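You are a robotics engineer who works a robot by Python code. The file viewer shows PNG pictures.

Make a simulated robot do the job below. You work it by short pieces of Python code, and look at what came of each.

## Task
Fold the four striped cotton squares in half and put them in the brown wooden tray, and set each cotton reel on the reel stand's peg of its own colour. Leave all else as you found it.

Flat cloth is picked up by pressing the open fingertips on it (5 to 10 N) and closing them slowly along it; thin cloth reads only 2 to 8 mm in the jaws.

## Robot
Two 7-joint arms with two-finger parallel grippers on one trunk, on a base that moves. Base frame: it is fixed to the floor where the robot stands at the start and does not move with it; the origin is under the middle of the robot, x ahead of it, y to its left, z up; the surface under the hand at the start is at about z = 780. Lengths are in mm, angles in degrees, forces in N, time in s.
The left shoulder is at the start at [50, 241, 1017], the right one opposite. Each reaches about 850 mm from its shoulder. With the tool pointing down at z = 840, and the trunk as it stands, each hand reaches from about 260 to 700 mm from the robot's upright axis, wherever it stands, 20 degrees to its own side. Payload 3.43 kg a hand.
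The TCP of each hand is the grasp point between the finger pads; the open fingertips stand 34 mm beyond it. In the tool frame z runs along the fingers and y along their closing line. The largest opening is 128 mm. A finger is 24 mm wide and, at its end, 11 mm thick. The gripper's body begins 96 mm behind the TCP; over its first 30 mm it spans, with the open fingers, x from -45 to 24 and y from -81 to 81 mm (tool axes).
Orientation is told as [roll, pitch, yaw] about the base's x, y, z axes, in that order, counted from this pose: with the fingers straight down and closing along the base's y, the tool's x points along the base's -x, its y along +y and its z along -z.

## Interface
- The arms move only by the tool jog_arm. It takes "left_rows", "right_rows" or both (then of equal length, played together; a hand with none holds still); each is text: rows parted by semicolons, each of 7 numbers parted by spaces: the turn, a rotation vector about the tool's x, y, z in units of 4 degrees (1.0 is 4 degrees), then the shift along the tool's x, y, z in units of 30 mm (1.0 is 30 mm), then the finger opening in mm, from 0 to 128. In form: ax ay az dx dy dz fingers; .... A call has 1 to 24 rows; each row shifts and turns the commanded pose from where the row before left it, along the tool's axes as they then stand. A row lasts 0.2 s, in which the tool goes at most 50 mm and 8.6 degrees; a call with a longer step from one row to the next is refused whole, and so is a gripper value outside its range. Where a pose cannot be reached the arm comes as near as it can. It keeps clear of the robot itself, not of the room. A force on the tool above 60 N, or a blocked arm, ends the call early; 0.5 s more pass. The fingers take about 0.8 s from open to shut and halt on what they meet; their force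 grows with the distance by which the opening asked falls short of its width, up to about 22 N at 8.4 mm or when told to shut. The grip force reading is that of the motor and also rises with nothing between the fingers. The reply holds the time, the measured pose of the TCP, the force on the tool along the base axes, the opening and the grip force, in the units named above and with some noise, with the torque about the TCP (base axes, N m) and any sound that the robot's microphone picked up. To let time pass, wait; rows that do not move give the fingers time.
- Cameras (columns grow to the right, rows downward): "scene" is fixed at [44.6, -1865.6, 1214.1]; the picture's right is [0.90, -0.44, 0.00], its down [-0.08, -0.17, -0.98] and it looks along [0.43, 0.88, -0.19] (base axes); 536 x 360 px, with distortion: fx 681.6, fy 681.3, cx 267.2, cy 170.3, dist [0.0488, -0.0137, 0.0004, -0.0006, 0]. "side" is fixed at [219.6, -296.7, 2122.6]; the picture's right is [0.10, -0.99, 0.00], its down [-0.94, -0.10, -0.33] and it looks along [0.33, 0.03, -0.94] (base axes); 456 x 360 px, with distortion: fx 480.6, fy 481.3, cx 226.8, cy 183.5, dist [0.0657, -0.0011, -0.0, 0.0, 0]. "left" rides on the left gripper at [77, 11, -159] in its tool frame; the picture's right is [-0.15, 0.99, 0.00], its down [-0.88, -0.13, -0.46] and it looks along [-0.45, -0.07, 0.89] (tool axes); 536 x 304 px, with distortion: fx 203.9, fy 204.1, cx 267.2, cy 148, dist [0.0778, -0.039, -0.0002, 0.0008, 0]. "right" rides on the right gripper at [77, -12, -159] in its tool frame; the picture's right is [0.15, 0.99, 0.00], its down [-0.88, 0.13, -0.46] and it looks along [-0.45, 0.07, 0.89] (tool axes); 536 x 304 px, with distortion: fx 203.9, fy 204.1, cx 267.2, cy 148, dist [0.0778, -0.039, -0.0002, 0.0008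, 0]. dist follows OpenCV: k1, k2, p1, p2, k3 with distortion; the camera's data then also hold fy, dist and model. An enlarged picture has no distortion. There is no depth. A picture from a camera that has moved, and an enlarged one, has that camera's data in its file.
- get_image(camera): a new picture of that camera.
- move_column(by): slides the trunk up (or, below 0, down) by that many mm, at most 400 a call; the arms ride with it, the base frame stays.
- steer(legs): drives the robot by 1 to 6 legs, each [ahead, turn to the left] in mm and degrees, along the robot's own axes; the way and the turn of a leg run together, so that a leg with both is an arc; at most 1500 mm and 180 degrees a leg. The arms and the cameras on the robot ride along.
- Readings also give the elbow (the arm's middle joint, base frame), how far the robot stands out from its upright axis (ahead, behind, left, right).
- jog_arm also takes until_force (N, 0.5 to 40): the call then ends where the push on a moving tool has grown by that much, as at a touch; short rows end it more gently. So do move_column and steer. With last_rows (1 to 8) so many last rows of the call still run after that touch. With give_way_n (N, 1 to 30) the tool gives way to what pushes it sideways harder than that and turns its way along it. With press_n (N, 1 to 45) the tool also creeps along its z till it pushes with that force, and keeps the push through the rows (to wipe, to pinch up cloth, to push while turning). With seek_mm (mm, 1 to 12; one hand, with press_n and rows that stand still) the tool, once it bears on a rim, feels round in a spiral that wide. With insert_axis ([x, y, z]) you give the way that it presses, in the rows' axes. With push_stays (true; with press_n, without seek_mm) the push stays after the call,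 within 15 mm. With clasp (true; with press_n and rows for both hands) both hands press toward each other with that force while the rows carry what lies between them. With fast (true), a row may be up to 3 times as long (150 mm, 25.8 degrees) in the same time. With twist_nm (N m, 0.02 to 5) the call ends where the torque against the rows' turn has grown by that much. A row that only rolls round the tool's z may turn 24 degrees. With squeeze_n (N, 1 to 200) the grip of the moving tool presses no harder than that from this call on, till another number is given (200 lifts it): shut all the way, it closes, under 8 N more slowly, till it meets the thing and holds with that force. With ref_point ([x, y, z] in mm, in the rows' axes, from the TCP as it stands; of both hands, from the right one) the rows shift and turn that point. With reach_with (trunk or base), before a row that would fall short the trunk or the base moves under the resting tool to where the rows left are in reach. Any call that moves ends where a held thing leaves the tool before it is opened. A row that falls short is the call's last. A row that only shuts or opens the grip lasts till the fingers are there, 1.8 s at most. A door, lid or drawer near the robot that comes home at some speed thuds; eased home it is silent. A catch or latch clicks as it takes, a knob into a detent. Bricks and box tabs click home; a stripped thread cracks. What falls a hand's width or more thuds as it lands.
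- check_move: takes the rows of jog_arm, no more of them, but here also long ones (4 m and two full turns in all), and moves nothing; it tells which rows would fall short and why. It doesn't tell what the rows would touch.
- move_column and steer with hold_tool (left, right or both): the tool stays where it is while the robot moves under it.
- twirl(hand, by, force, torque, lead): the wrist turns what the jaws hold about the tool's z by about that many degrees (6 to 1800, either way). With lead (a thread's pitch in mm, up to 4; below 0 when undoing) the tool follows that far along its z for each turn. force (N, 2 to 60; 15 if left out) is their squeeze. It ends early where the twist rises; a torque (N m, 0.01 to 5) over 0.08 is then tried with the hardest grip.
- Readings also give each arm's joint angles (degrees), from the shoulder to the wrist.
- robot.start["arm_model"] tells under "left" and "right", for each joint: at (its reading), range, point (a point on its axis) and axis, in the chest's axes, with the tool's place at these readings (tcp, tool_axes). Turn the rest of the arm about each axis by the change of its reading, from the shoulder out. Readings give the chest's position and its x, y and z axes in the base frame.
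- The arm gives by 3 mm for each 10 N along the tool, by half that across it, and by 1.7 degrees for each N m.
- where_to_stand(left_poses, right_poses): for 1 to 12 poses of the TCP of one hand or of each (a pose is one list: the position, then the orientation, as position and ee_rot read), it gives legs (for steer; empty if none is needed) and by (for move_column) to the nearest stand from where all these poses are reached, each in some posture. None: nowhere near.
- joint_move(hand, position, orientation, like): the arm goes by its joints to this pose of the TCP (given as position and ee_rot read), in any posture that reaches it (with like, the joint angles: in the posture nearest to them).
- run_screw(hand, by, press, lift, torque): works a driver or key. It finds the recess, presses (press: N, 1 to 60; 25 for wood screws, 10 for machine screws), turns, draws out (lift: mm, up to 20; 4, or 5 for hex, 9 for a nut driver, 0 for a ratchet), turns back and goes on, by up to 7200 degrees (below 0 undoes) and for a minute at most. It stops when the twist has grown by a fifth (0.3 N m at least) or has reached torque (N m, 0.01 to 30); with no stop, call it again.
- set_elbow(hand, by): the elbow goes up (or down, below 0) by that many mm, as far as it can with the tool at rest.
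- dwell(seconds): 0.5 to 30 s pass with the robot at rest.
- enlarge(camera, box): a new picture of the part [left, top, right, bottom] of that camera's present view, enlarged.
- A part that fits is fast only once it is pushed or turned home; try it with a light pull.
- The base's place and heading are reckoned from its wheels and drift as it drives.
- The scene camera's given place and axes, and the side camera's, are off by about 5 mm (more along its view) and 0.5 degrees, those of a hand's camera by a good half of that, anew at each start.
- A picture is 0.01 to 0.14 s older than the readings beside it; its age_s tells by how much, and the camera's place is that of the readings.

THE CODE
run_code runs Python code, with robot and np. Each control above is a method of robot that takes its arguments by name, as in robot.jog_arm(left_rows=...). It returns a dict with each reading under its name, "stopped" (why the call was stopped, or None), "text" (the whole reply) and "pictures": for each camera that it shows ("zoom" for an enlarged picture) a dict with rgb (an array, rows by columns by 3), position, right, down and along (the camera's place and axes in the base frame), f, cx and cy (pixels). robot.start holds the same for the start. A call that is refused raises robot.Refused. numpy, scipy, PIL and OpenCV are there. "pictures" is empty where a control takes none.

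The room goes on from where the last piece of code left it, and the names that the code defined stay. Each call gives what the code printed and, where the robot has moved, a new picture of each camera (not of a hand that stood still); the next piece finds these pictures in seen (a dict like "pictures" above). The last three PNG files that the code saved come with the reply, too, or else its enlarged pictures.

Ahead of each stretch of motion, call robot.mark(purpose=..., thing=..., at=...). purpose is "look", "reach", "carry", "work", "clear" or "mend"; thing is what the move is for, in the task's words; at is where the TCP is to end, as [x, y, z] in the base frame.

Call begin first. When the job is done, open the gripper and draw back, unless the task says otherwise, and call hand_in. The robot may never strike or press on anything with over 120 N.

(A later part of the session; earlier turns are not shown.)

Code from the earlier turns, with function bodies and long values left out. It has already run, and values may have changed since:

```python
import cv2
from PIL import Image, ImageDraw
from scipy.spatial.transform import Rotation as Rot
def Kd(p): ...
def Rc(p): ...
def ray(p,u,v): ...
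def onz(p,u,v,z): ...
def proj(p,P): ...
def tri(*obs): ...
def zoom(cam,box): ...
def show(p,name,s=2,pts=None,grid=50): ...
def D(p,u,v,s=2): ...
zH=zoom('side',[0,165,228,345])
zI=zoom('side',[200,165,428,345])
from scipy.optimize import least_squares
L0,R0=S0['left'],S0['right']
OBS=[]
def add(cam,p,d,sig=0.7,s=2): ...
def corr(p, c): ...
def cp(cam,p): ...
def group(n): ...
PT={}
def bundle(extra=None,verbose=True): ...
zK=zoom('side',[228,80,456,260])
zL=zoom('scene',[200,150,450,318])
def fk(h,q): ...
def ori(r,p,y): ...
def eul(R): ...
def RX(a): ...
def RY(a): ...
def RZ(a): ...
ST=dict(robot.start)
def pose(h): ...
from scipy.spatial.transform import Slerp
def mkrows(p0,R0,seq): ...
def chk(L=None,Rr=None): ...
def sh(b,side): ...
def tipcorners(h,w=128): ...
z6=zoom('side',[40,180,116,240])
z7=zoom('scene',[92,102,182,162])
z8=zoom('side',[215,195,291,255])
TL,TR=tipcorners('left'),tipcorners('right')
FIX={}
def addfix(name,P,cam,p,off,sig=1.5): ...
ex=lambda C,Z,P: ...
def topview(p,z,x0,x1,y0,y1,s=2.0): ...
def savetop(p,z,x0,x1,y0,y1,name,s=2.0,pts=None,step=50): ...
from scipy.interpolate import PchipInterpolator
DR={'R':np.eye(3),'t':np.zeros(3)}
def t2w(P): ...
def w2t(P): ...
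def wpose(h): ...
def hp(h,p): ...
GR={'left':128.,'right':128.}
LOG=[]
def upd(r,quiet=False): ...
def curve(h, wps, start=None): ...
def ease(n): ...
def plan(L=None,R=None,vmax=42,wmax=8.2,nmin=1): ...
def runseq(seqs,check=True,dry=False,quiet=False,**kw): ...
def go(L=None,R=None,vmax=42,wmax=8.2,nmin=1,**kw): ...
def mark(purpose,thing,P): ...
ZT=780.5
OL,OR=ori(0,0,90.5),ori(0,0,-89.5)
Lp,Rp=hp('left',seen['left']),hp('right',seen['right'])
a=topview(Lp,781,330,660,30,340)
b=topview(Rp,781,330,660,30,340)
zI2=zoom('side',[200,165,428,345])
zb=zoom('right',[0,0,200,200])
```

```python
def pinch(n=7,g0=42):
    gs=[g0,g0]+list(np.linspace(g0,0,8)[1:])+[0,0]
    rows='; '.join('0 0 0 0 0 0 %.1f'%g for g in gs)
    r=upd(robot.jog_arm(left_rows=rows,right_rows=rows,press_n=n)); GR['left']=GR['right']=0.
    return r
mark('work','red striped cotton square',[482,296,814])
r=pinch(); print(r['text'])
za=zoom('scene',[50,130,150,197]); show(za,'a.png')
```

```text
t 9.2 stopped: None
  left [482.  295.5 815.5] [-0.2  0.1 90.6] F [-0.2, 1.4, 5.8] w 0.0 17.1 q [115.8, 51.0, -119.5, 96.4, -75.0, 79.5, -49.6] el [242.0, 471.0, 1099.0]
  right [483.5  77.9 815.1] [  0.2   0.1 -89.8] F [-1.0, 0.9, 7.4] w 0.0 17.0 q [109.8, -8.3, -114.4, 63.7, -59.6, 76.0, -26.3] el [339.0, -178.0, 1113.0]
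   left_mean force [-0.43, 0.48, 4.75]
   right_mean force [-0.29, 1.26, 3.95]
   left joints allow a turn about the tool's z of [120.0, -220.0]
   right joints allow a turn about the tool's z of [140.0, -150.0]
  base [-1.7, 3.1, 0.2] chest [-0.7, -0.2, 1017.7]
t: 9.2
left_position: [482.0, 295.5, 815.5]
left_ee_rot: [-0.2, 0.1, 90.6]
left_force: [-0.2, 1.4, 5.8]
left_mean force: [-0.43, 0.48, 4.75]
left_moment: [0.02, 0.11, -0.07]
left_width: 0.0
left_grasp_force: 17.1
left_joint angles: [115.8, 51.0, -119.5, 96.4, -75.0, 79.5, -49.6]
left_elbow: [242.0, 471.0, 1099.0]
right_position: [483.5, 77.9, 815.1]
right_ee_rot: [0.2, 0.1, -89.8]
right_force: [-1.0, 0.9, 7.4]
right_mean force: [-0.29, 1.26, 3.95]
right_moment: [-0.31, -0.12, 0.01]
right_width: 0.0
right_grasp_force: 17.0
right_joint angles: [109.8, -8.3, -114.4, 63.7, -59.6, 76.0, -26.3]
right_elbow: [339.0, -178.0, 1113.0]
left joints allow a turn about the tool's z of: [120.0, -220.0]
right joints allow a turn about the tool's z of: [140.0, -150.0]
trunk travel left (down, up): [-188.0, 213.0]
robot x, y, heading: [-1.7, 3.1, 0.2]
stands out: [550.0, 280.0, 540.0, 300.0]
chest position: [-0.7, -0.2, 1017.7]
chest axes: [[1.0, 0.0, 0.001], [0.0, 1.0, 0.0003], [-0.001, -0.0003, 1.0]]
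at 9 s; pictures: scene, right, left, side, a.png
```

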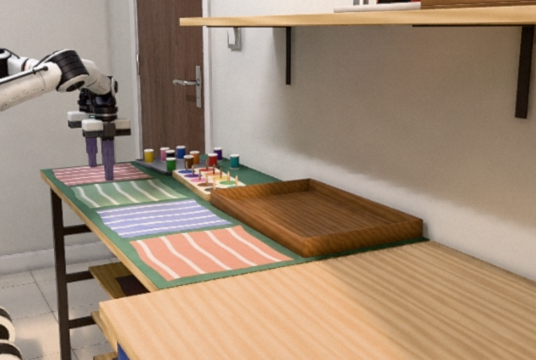

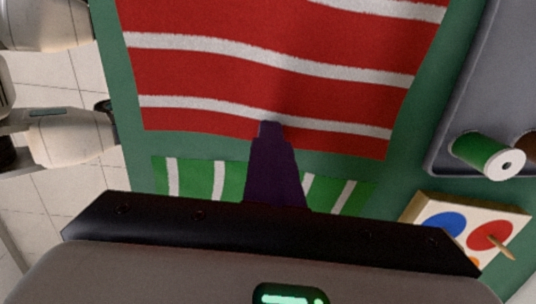

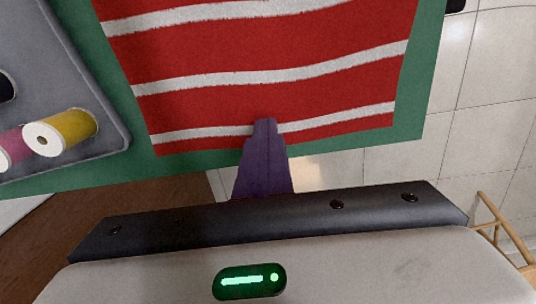

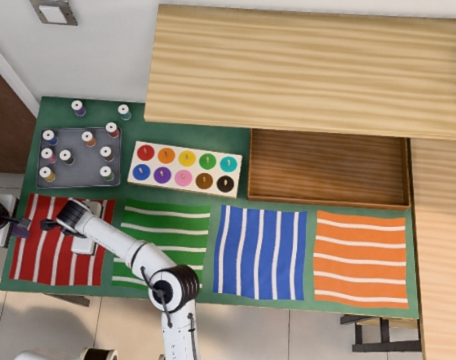

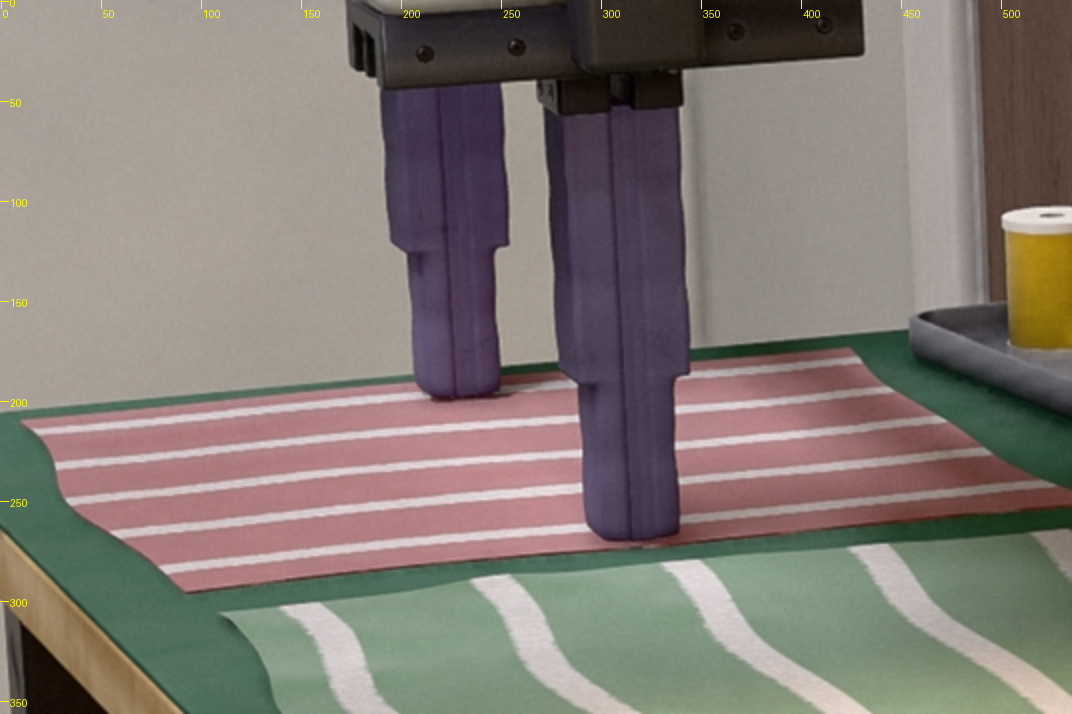

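```python
Lp2,Rp2=hp('left',seen['left']),hp('right',seen['right'])
a=np.hstack([topview(Lp,781,330,660,190,340),topview(Lp2,781,330,660,190,340),topview(Rp,781,330,660,30,180),topview(Rp2,781,330,660,30,180)])
Image.fromarray(a).save('a.png')
show(zoom('left',[220,95,310,146]),'b.png'); show(zoom('right',[225,100,315,151]),'c.png')
```

```text
at 9 s; pictures: a.png, b.png, c.png
```

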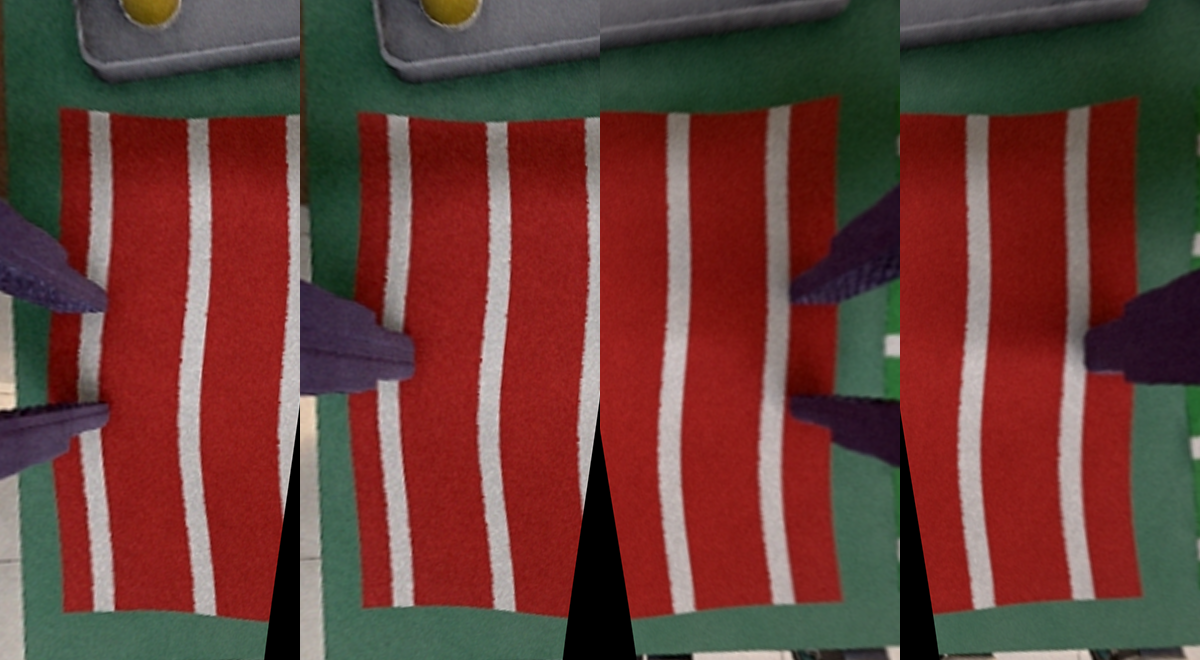

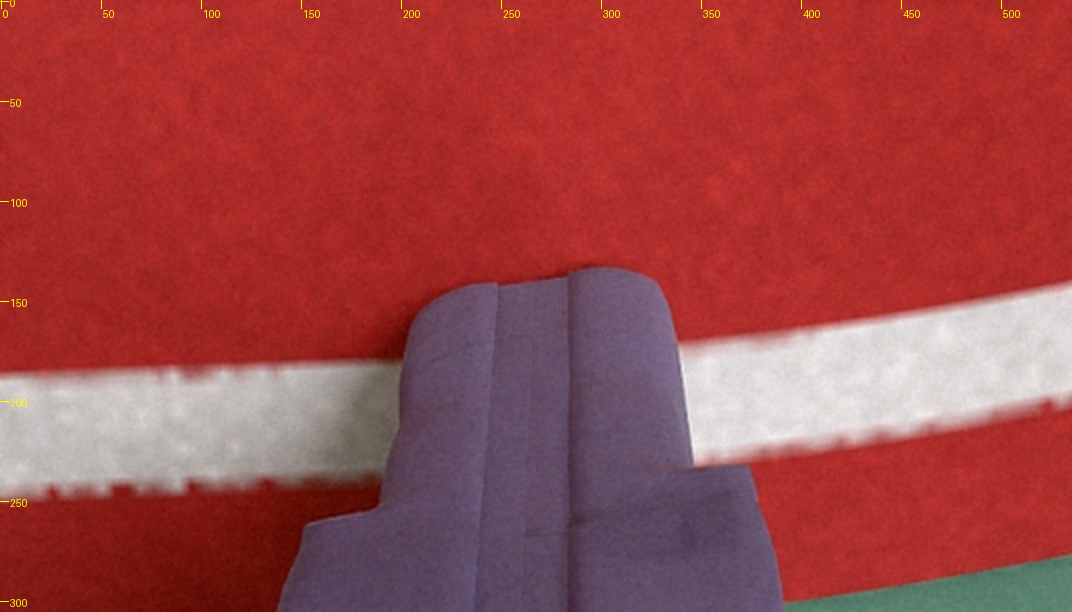

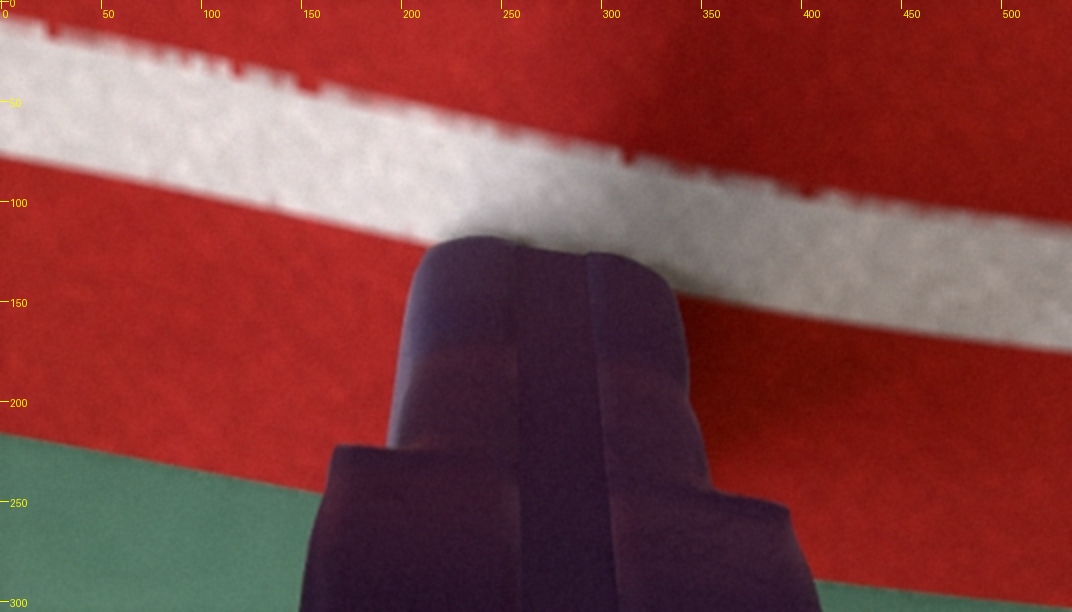

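```python
mark('work','red striped cotton square',[482,296,830])
go(L=[(1,[482,296,830],OL,0)],R=[(1,[483.5,78,830],OR,0)],nmin=2)
show(zoom('scene',[50,130,150,197]),'a.png')
```

```text
t 9.9 stopped: None
  left [481.6 296.2 827.1] [ 0.2 -0.1 90.6] F [1.4, 0.8, -2.1] w 0.0 17.3 q [116.8, 50.9, -118.8, 95.9, -74.1, 81.5, -49.8] el [241.0, 471.0, 1103.0]
  right [483.7  78.3 827.9] [  0.1   0.  -89.2] F [-1.3, 1.5, 0.1] w 0.0 17.1 q [110.9, -8.2, -113.5, 63.3, -59.1, 77.5, -27.1] el [337.0, -179.0, 1118.0]
   left joints allow a turn about the tool's z of [120.0, -230.0]
   right joints allow a turn about the tool's z of [140.0, -150.0]
  base [-1.7, 3.1, 0.2] chest [0.0, 0.0, 1017.6]
at 10 s; pictures: scene, right, left, side, a.png
```

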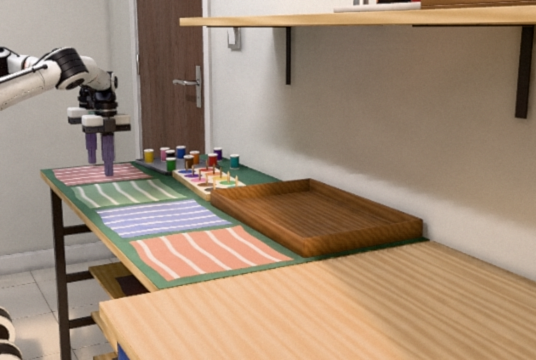

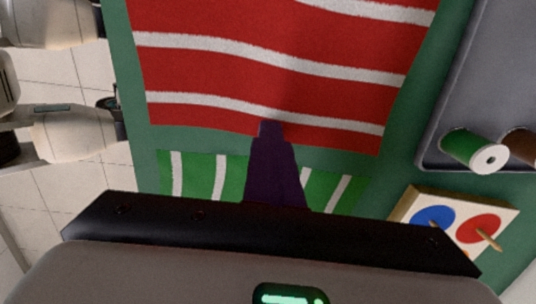

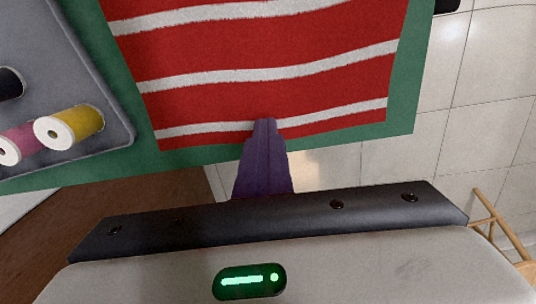

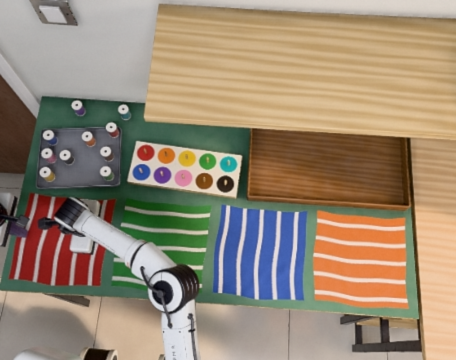

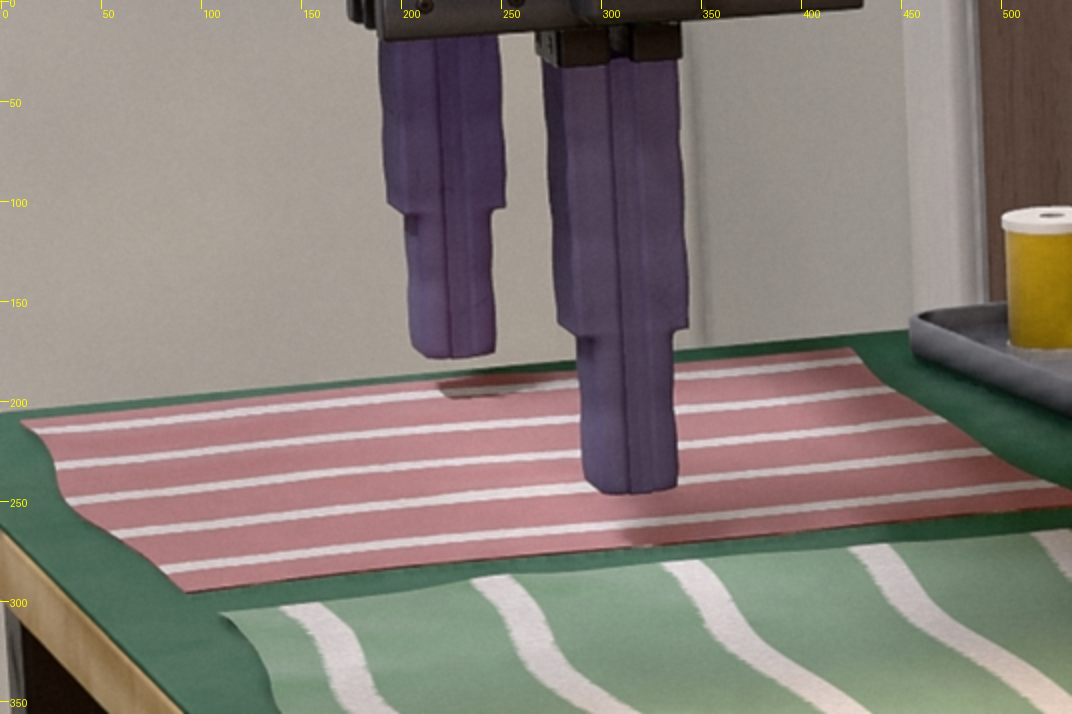

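```python
mark('mend','red striped cotton square',[482,296,814])
runseq({'left':[([481.5,296,826],OL,90),([481.5,296,824],OL,90),([481.5,296,821],OL,90)],'right':[([484,78,826],OR,90),([484,78,824],OR,90),([484,78,821],OR,90)]},quiet=True)
def pinch(n=8,g0=90,k=19):
    gs=[g0,g0]+list(np.linspace(g0,0,k+1)[1:])+[0,0]
    rows='; '.join('0 0 0 0 0 0 %.1f'%g for g in gs)
    r=upd(robot.jog_arm(left_rows=rows,right_rows=rows,press_n=n)); GR['left']=GR['right']=0.
    return r
r=pinch()
show(zoom('scene',[50,130,150,197]),'a.png')
```

```text
t 21.1 stopped: None
  left [481.3 295.5 815.6] [-0.2  0.2 90.5] F [-0.2, -1.3, 6.3] w 4.9 3.1 q [115.1, 51.3, -118.6, 96.5, -75.4, 79.9, -49.5] el [242.0, 472.0, 1097.0]
  right [484.   78.2 815.1] [  0.1   0.1 -89.6] F [0.5, -0.7, 8.7] w 6.2 3.9 q [109.4, -8.4, -114.0, 63.3, -60.0, 76.4, -26.5] el [339.0, -178.0, 1111.0]
   left_mean force [-0.78, -0.44, 7.73]
   right_mean force [0.15, 0.16, 7.32]
   left joints allow a turn about the tool's z of [120.0, -230.0]
   right joints allow a turn about the tool's z of [140.0, -150.0]
  base [-1.7, 3.1, 0.2] chest [-0.8, -0.4, 1017.7]
at 21 s; pictures: scene, right, left, side, a.png
```

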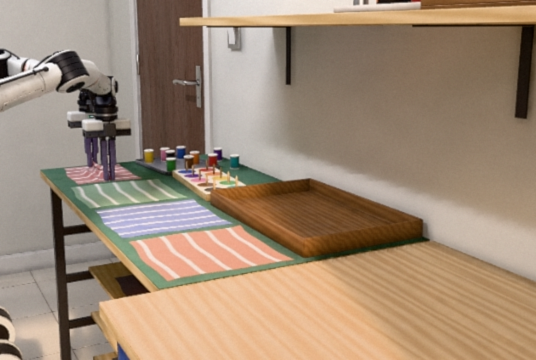

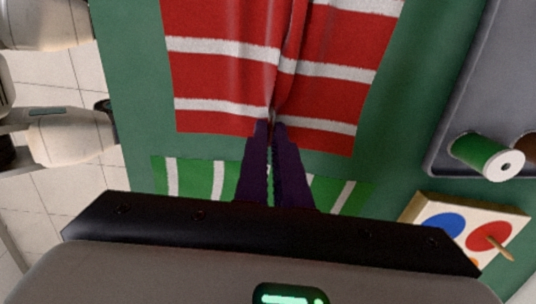

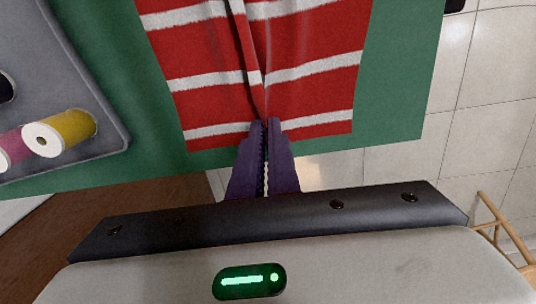

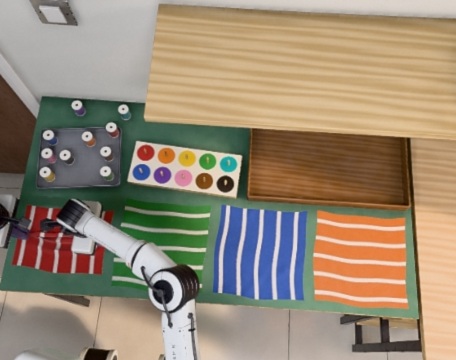

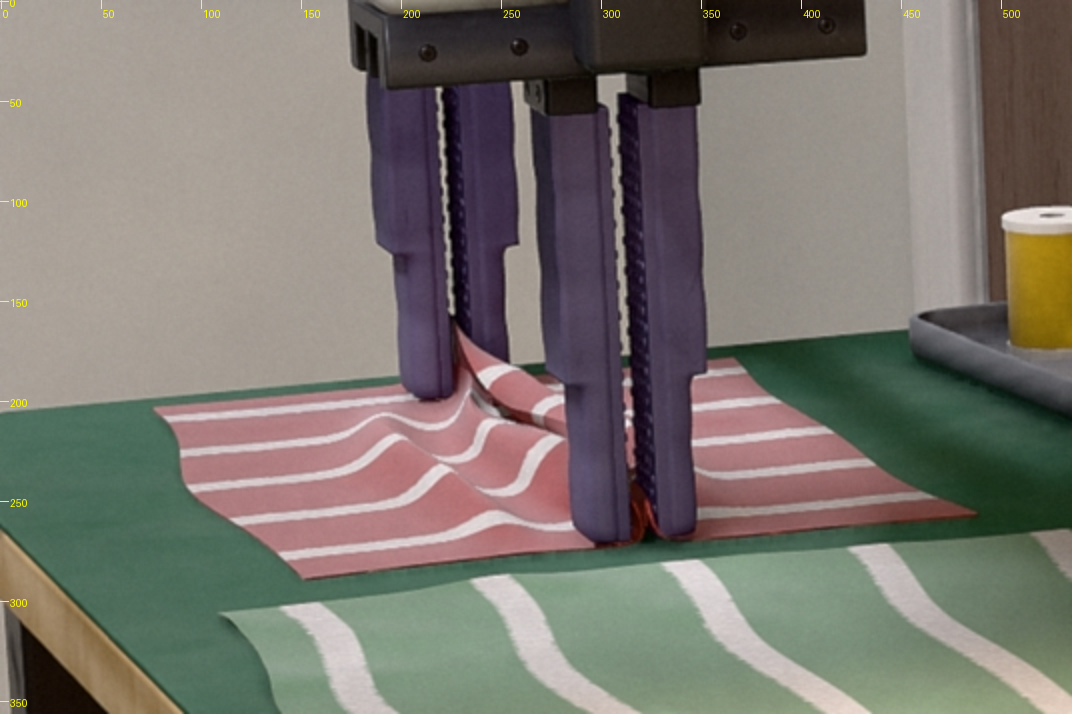

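```python
Lp2,Rp2=hp('left',seen['left']),hp('right',seen['right'])
savetop(Lp2,781,330,660,170,340,'a.png'); savetop(Rp2,781,330,660,30,200,'b.png')
Image.fromarray(np.hstack([np.array(Image.open('a.png')),np.array(Image.open('b.png'))])).save('c.png')
def tipw(P,R): return np.array(P,float)-R@np.array([0,0,34.])   # TCP for a fingertip point
def hands(c,tilt=0,yaw=0,sep=218,g=0):
    # c: fingertip midpoint between the two hands
    o=[]
    for s in(1,-1):
        R=RZ(yaw)@RY(-tilt)@ori(0,0,90*s); o.append((tipw(np.array(c,float)+RZ(yaw)@np.array([0,s*sep/2,0]),R),R,g))
    return o
def go2(wps,**kw):
    L=[(t,*hands(*a)[0]) for t,*a in wps]; R=[(t,*hands(*a)[1]) for t,*a in wps]
    return go(L,R,**kw)
mark('work','red striped cotton square',[478,296,964])
go2([(.25,[482.7,187,805],0,.5),(1,[480,187,925],0,.5)],vmax=18)
show(zoom('scene',[30,90,190,197]),'a.png')
import os; os.remove('b.png')
```

```text
t 24.2 stopped: None
  left [480.  295.9 955.4] [ 0.4  0.  90.5] F [0.5, 0.2, -1.6] w 2.7 22.0 q [127.2, 47.6, -112.4, 87.4, -65.9, 97.5, -53.0] el [232.0, 458.0, 1146.0]
  right [482.   78.5 954.3] [ -0.4  -0.1 -89.5] F [-1.4, 0.6, -0.9] w 2.8 21.1 q [119.8, -10.1, -105.5, 51.8, -54.3, 93.5, -31.7] el [315.0, -168.0, 1162.0]
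   left joints allow a turn about the tool's z of [120.0, -230.0]
   right joints allow a turn about the tool's z of [120.0, -140.0]
  base [-1.7, 3.1, 0.2] chest [0.1, 0.0, 1017.0]
at 24 s; pictures: scene, right, left, side, c.png, a.png
```

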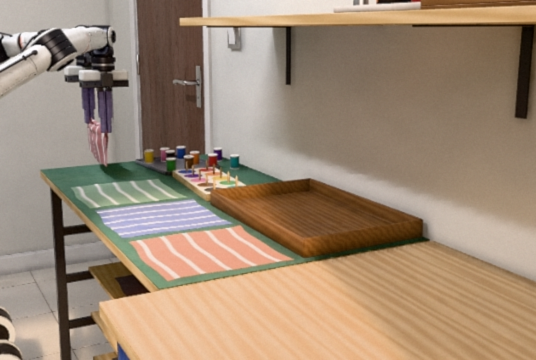

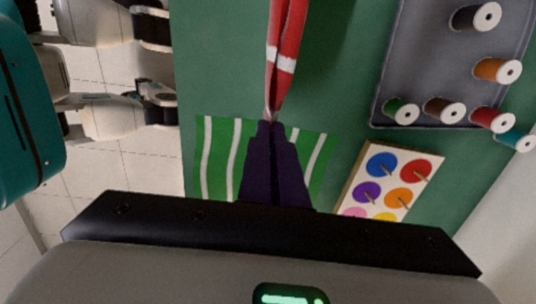

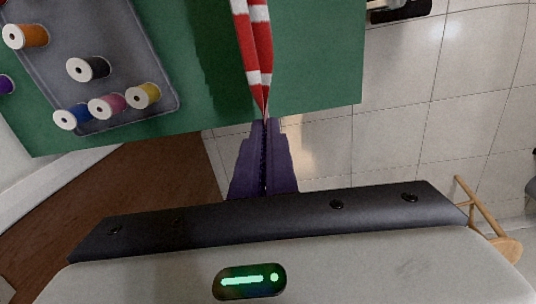

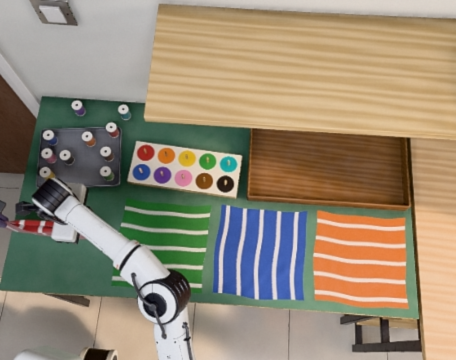

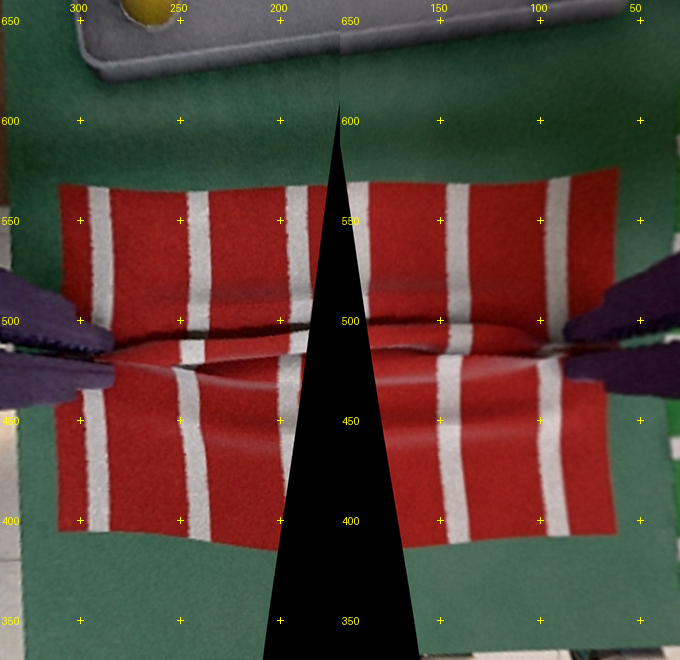

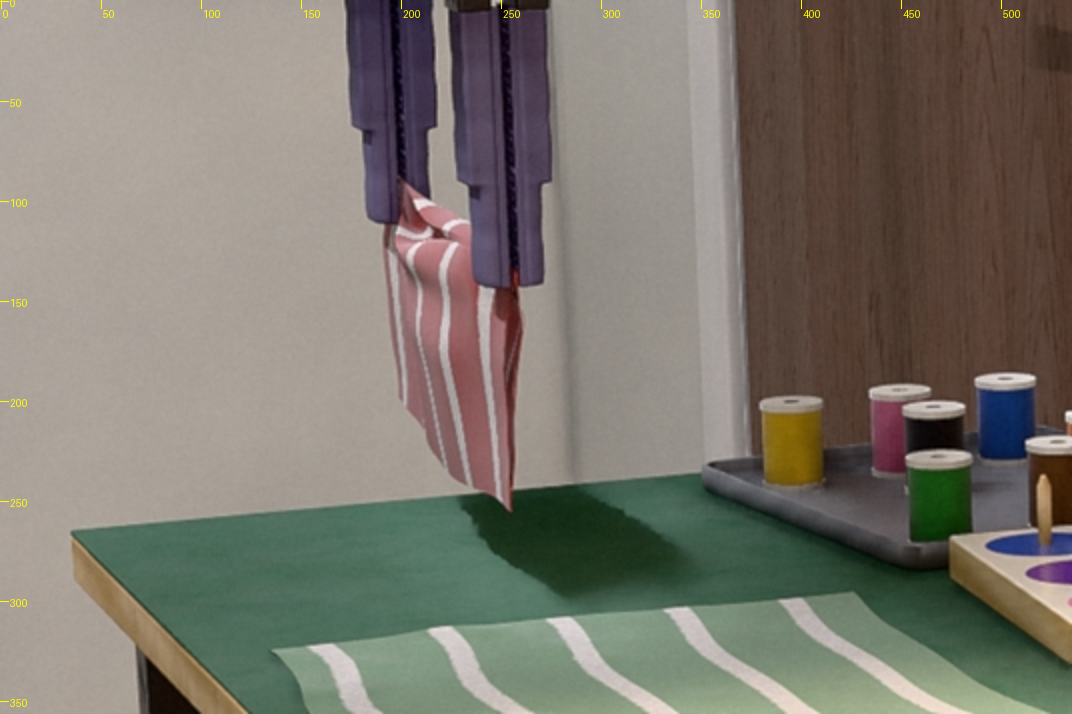

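```python
show(zoom('scene',[70,108,130,168]),'a.png'); show(zoom('left',[150,0,380,135]),'b.png'); show(zoom('right',[160,0,390,135]),'c.png')
R3=hp('right',seen['right']); R2=Rp
for z in (700,750,800,850): print(z,onz(R3,65,165,z),onz(R3,60,60,z),onz(R3,20,205,z))
print('belly corner',tri((R3,62,170),D(hp('right',zb),250,550)))
print('wheel',onz(R3,178,97,90),onz(R3,172,25,360))
```

```text
700 [  44.7 -173.2  700. ] [ 98.6  63.  700. ] [-111.7 -323.1  700. ]
750 [  96.2 -133.3  750. ] [143.6  74.3 750. ] [ -41.3 -265.1  750. ]
800 [147.7 -93.4 800. ] [188.6  85.6 800. ] [  29.2 -207.1  800. ]
850 [199.2 -53.6 850. ] [233.6  96.8 850. ] [  99.7 -149.1  850. ]
belly corner (array([  55.5, -140.7,  713.4]), [29.81961433186268, 29.819614331862738])
wheel [  64.1 -156.5   90. ] [165.4 148.8 360. ]
at 24 s; pictures: a.png, b.png, c.png
```

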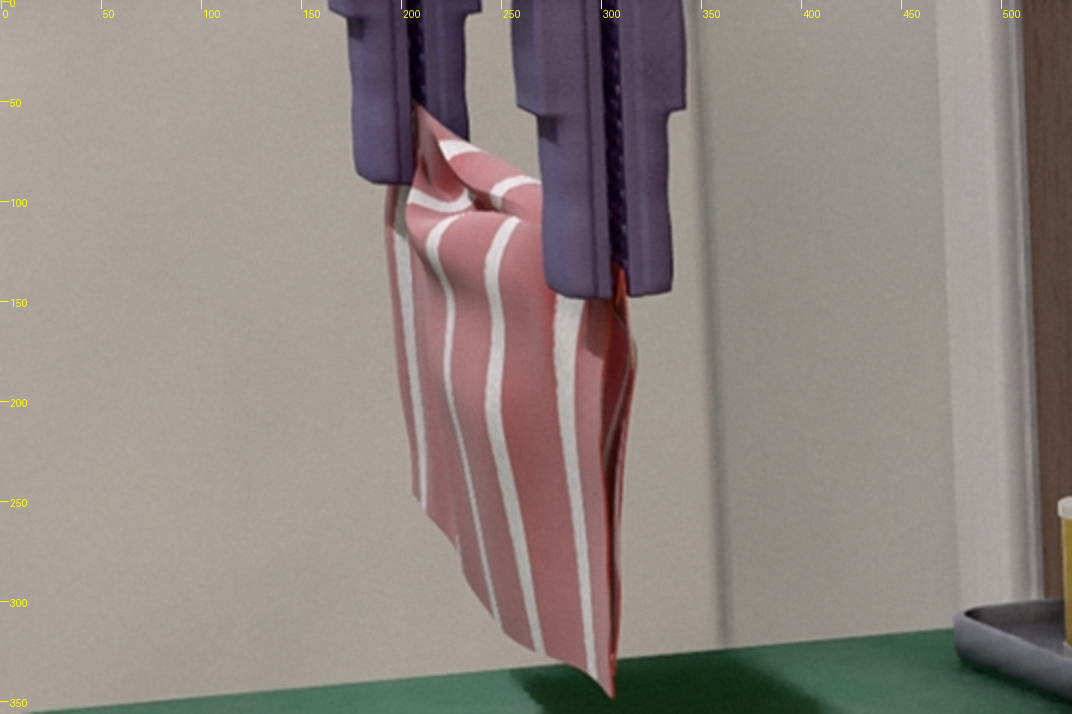

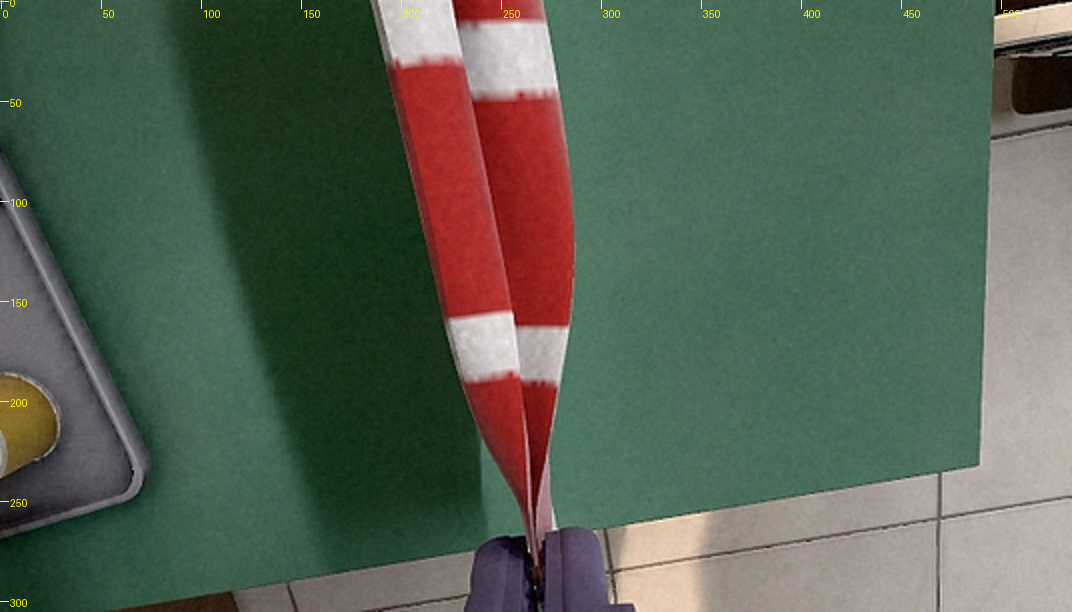

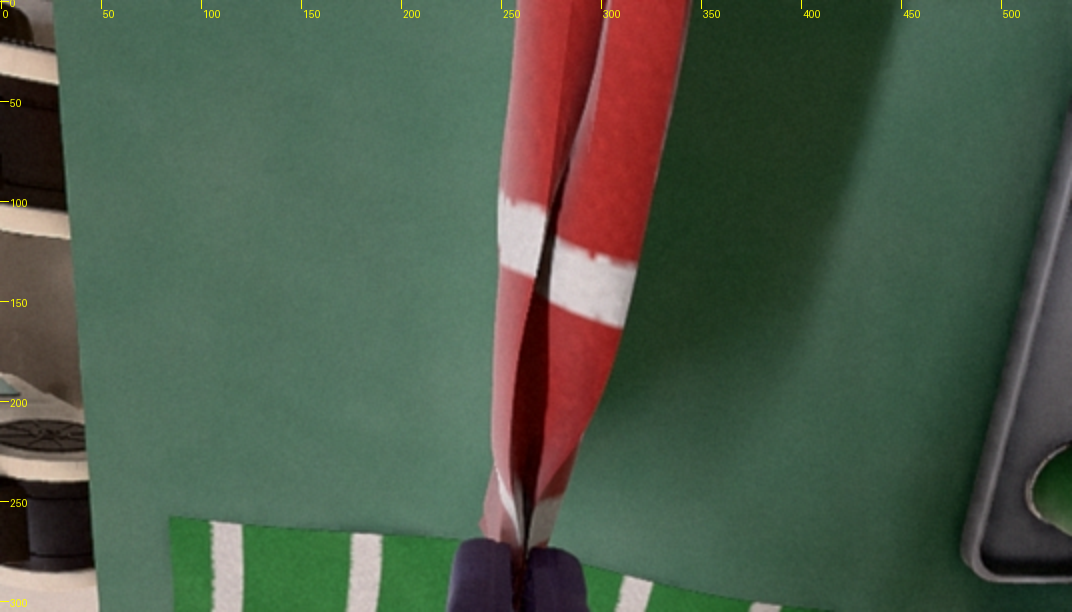

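```python
def simlegs(legs,b=(-1.7,3.1,.2)):
    x,y,h=b
    for d,a in legs:
        c=d if a==0 else d*np.sin(np.radians(a/2))/np.radians(a/2)
        x+=c*np.cos(np.radians(h+a/2)); y+=c*np.sin(np.radians(h+a/2)); h+=a
    return x,y,h
legs=[[30,-80],[330,0],[60,74]]; print(simlegs(legs))
mark('carry','red striped cotton square',[500,109,963])
go2([(1,[520,0,935],35,0)],vmax=28,wmax=5,dry=True)
go2([(1,[520,0,935],35,0)],vmax=28,wmax=5)
print(ST['stands out'])
```

```text
(np.float64(118.98646249944346), np.float64(-377.3570690928444), -5.799999999999997)
CHECK 9 every row is in reach
t 26.6 stopped: None
  left [499.8 108.5 963.2] [-35.1  -0.1  89.8] F [-1.4, 1.0, -0.5] w 2.7 21.8 q [131.2, 31.8, -109.8, 113.5, -91.8, 72.7, -9.1] el [260.0, 389.0, 1192.0]
  right [ 500.4 -109.5  963.4] [ 35.2   0.  -90.1] F [-1.0, 3.1, -0.5] w 2.8 21.9 q [139.6, 28.5, -119.6, 113.5, -86.7, 64.5, -9.0] el [239.0, -374.0, 1225.0]
   left joints allow a turn about the tool's z of [160.0, -180.0]
   right joints allow a turn about the tool's z of [180.0, -160.0]
  base [-1.7, 3.1, 0.2] chest [-0.0, 0.0, 1017.4]
[530.0, 280.0, 450.0, 440.0]
at 27 s; pictures: scene, right, left, side
```

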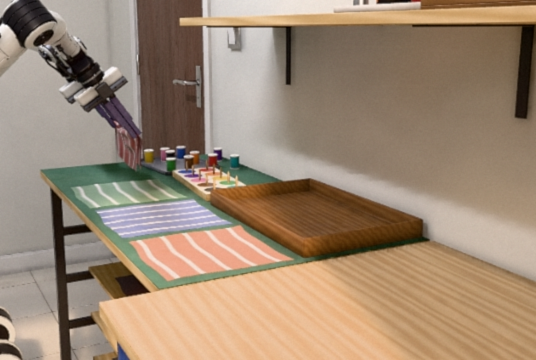

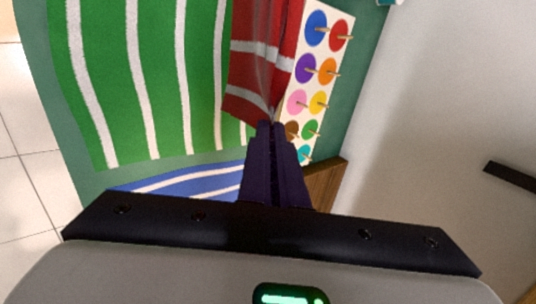

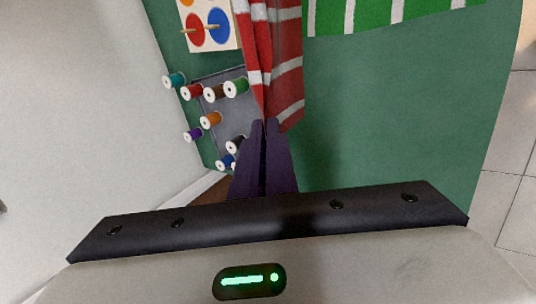

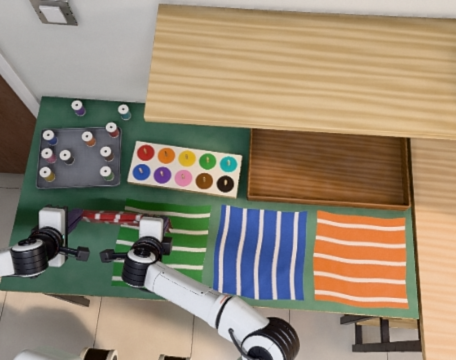

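```python
mark('carry','red striped cotton square',[627,-320,963])
r=upd(robot.steer(legs=legs))
print(ST['stands out'])
```

```text
t 36.3 stopped: None
  left [ 618.6 -320.9  962.5] [-35.2  -0.3  84.4] F [-0.5, 0.4, -0.5] w 2.7 22.1 q [131.1, 31.6, -109.7, 113.6, -92.1, 72.9, -8.8] el [408.0, -20.0, 1192.0]
  right [ 599.  -537.5  962.9] [ 35.1  -0.1 -95.1] F [-0.2, 3.1, -0.4] w 2.7 22.0 q [139.4, 28.6, -119.4, 113.4, -86.8, 64.5, -9.6] el [314.0, -777.0, 1224.1]
  base [108.4, -381.9, -5.5] chest [110.9, -381.1, 1017.4]
[530.0, 280.0, 450.0, 440.0]
at 37 s; pictures: scene, right, left, side
```

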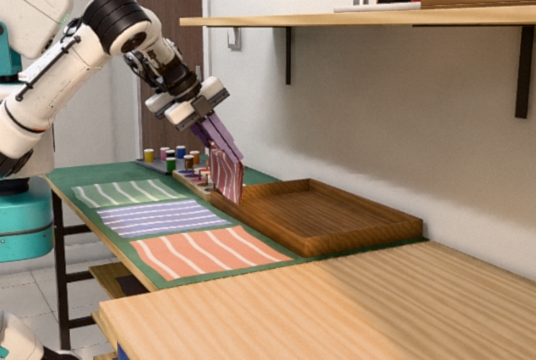

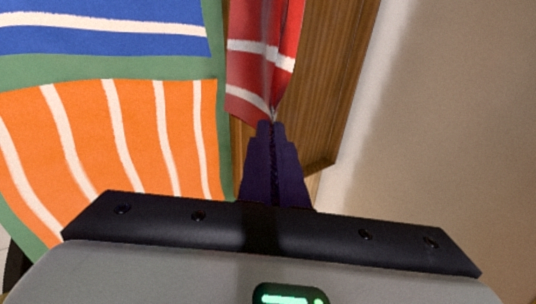

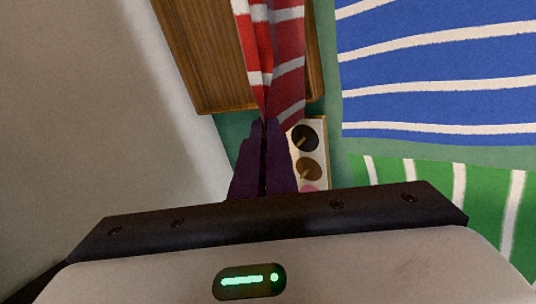

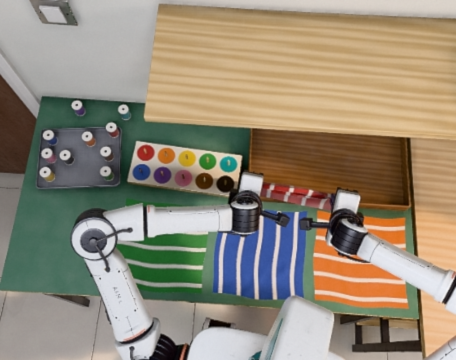

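```python
lm=[k for k in PT if k[:2] in('c_','b_','t_') and 'c_red' not in k]
def showlm(h,p,name,keys,s=2):
    q=hp(h,p); P=np.array([PT[k] for k in keys]); c=(P-q['position'])@Rc(q).T; ok=(c[:,2]>0)&(np.hypot(c[:,0],c[:,1])<1.55*c[:,2])
    show(p,name,s,pts=proj(q,P[ok]))
zl=zoom('left',[270,100,420,185]); zr=zoom('right',[20,20,260,156])
showlm('left',zl,'a.png',lm); showlm('right',zr,'b.png',lm)
zs=zoom('side',[215,150,375,276]); q=cp('side',zs)
pts=[]
for h in('left','right'):
    p,R=wpose(h); pts+=[p+R@np.array(v) for v in([77,11 if h=='left' else -12,-159],[12,12,34],[-12,12,34],[12,-12,34],[-12,-12,34],[0,0,-236])]
show(zs,'c.png',pts=proj(q,pts))
```

```text
at 37 s; pictures: a.png, b.png, c.png
```

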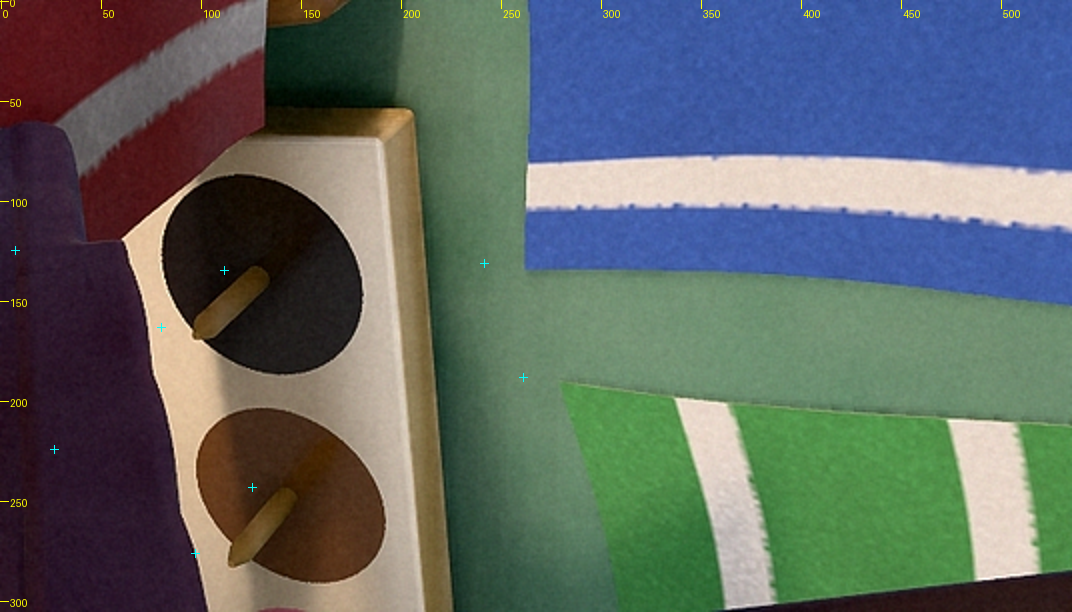

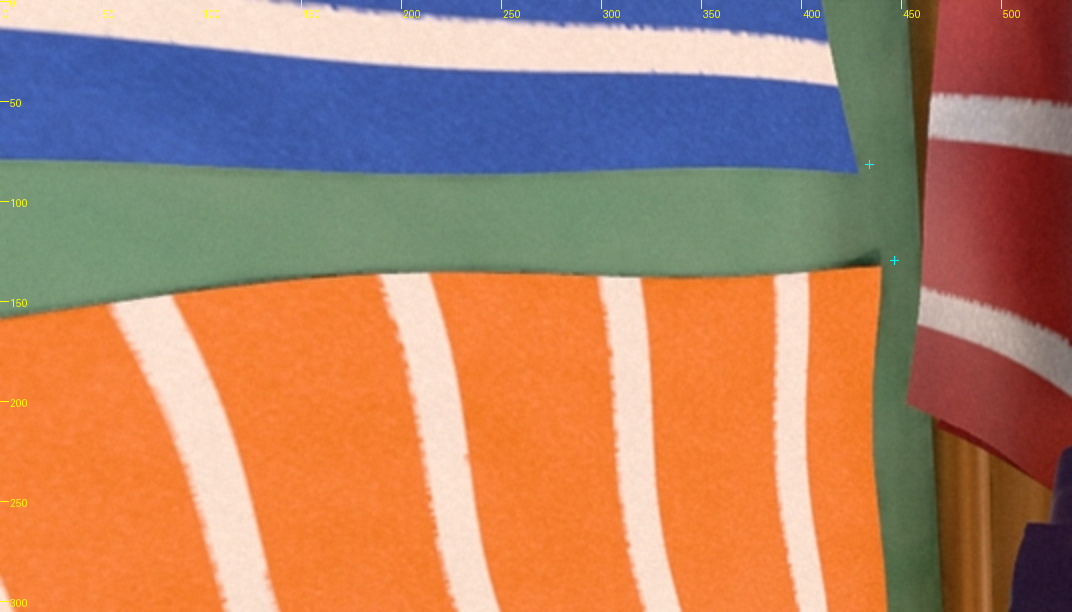

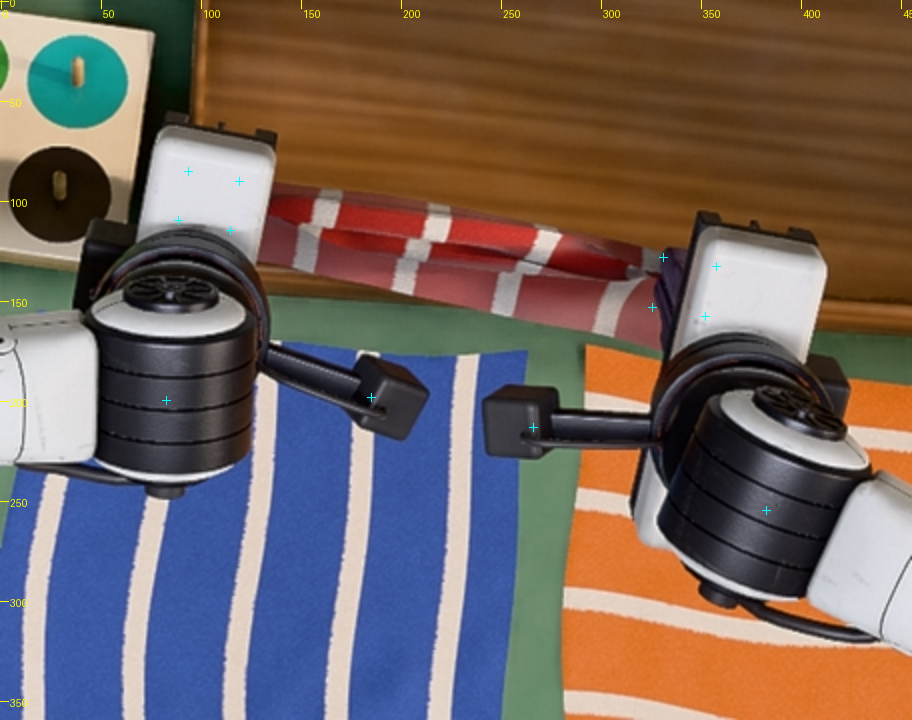

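```python
def localize(obs,rot_sigma=1.0,apply=True):
    # obs: (hand,pic,key,u,v) with u,v in picture px
    A=[];B=[]
    for h,p,k,u,v in obs:
        P=PT[k] if isinstance(k,str) else np.array(k); A.append(onz(cp(h,p),u,v,P[2])); B.append(P)
    A=np.array(A);B=np.array(B);c=A.mean(0)
    a0=np.degrees(np.arctan2(DR['R'][1,0],DR['R'][0,0]))
    f=lambda x:np.r_[(((A-c)@RZ(x[2]).T+c+[x[0],x[1],0]-B)[:,:2]).ravel(),(x[2]-a0)/rot_sigma]
    s=least_squares(f,[0,0,0.]); x=s.x
    print('shift at',c[:2],np.round(x,2).tolist(),'res',np.round(s.fun[:-1],1).tolist())
    if apply: DR['R']=RZ(x[2]); DR['t']=c+[x[0],x[1],0]-RZ(x[2])@c
def O(h,p,k,u,v,s=2): return (h,p,k,u/s-.5,v/s-.5)
localize([O('left',zl,'c_blue_FL',525,269),O('left',zl,'c_green_FR',561,381),O('left',zl,'b_black',260,274),O('left',zl,'b_brown',288,496),O('left',zl,'t_black',195,338),O('left',zl,'t_brown',231,566),O('right',zr,'c_blue_FR',858,174),O('right',zr,'c_orange_FL',881,266)])
for h in('left','right'): print(wpose(h)[0],eul(wpose(h)[1]))
print(t2w([*ST['robot x, y, heading'][:2],0]))
# tray again with the present calibration
sK,sL=cp('side',zK),cp('scene',zL)
print(tri(D(sK,727,497),D(sL,452,378)),tri(D(sK,82,460),D(sL,49,172)),onz(*D(sL,449,458),ZT),onz(*D(sL,50,231),ZT),onz(*D(sL,950,367),ZT))
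savetop(sK,818,620,900,-800,-280,'a.png')
show(zoom('scene',[185,120,315,207]),'b.png')
```

```text
shift at [ 646.8 -293.6] [7.93, -0.32, -0.95] res [-0.4, 1.3, 0.8, 0.4, -0.8, -0.2, -0.2, 0.4, 0.3, 1.3, 0.3, 1.2, 0.6, -2.7, -0.7, -1.7]
[ 626.1 -320.7  962.5] [-35.2  -0.3  83.4]
[ 602.9 -537.   962.9] [ 35.1  -0.1 -96.1]
[ 114.9 -373.3    0. ]
(array([ 663.9, -769.4,  818.3]), [1.9684543950853888, 1.9684543950852538]) (array([ 646.6, -315. ,  817.5]), [1.6673064908064785, 1.667306490806534]) [ 660.  -770.8  780.5] [ 646.1 -311.6  780.5] [ 951.7 -760.4  780.5]
at 37 s; pictures: a.png, b.png
```

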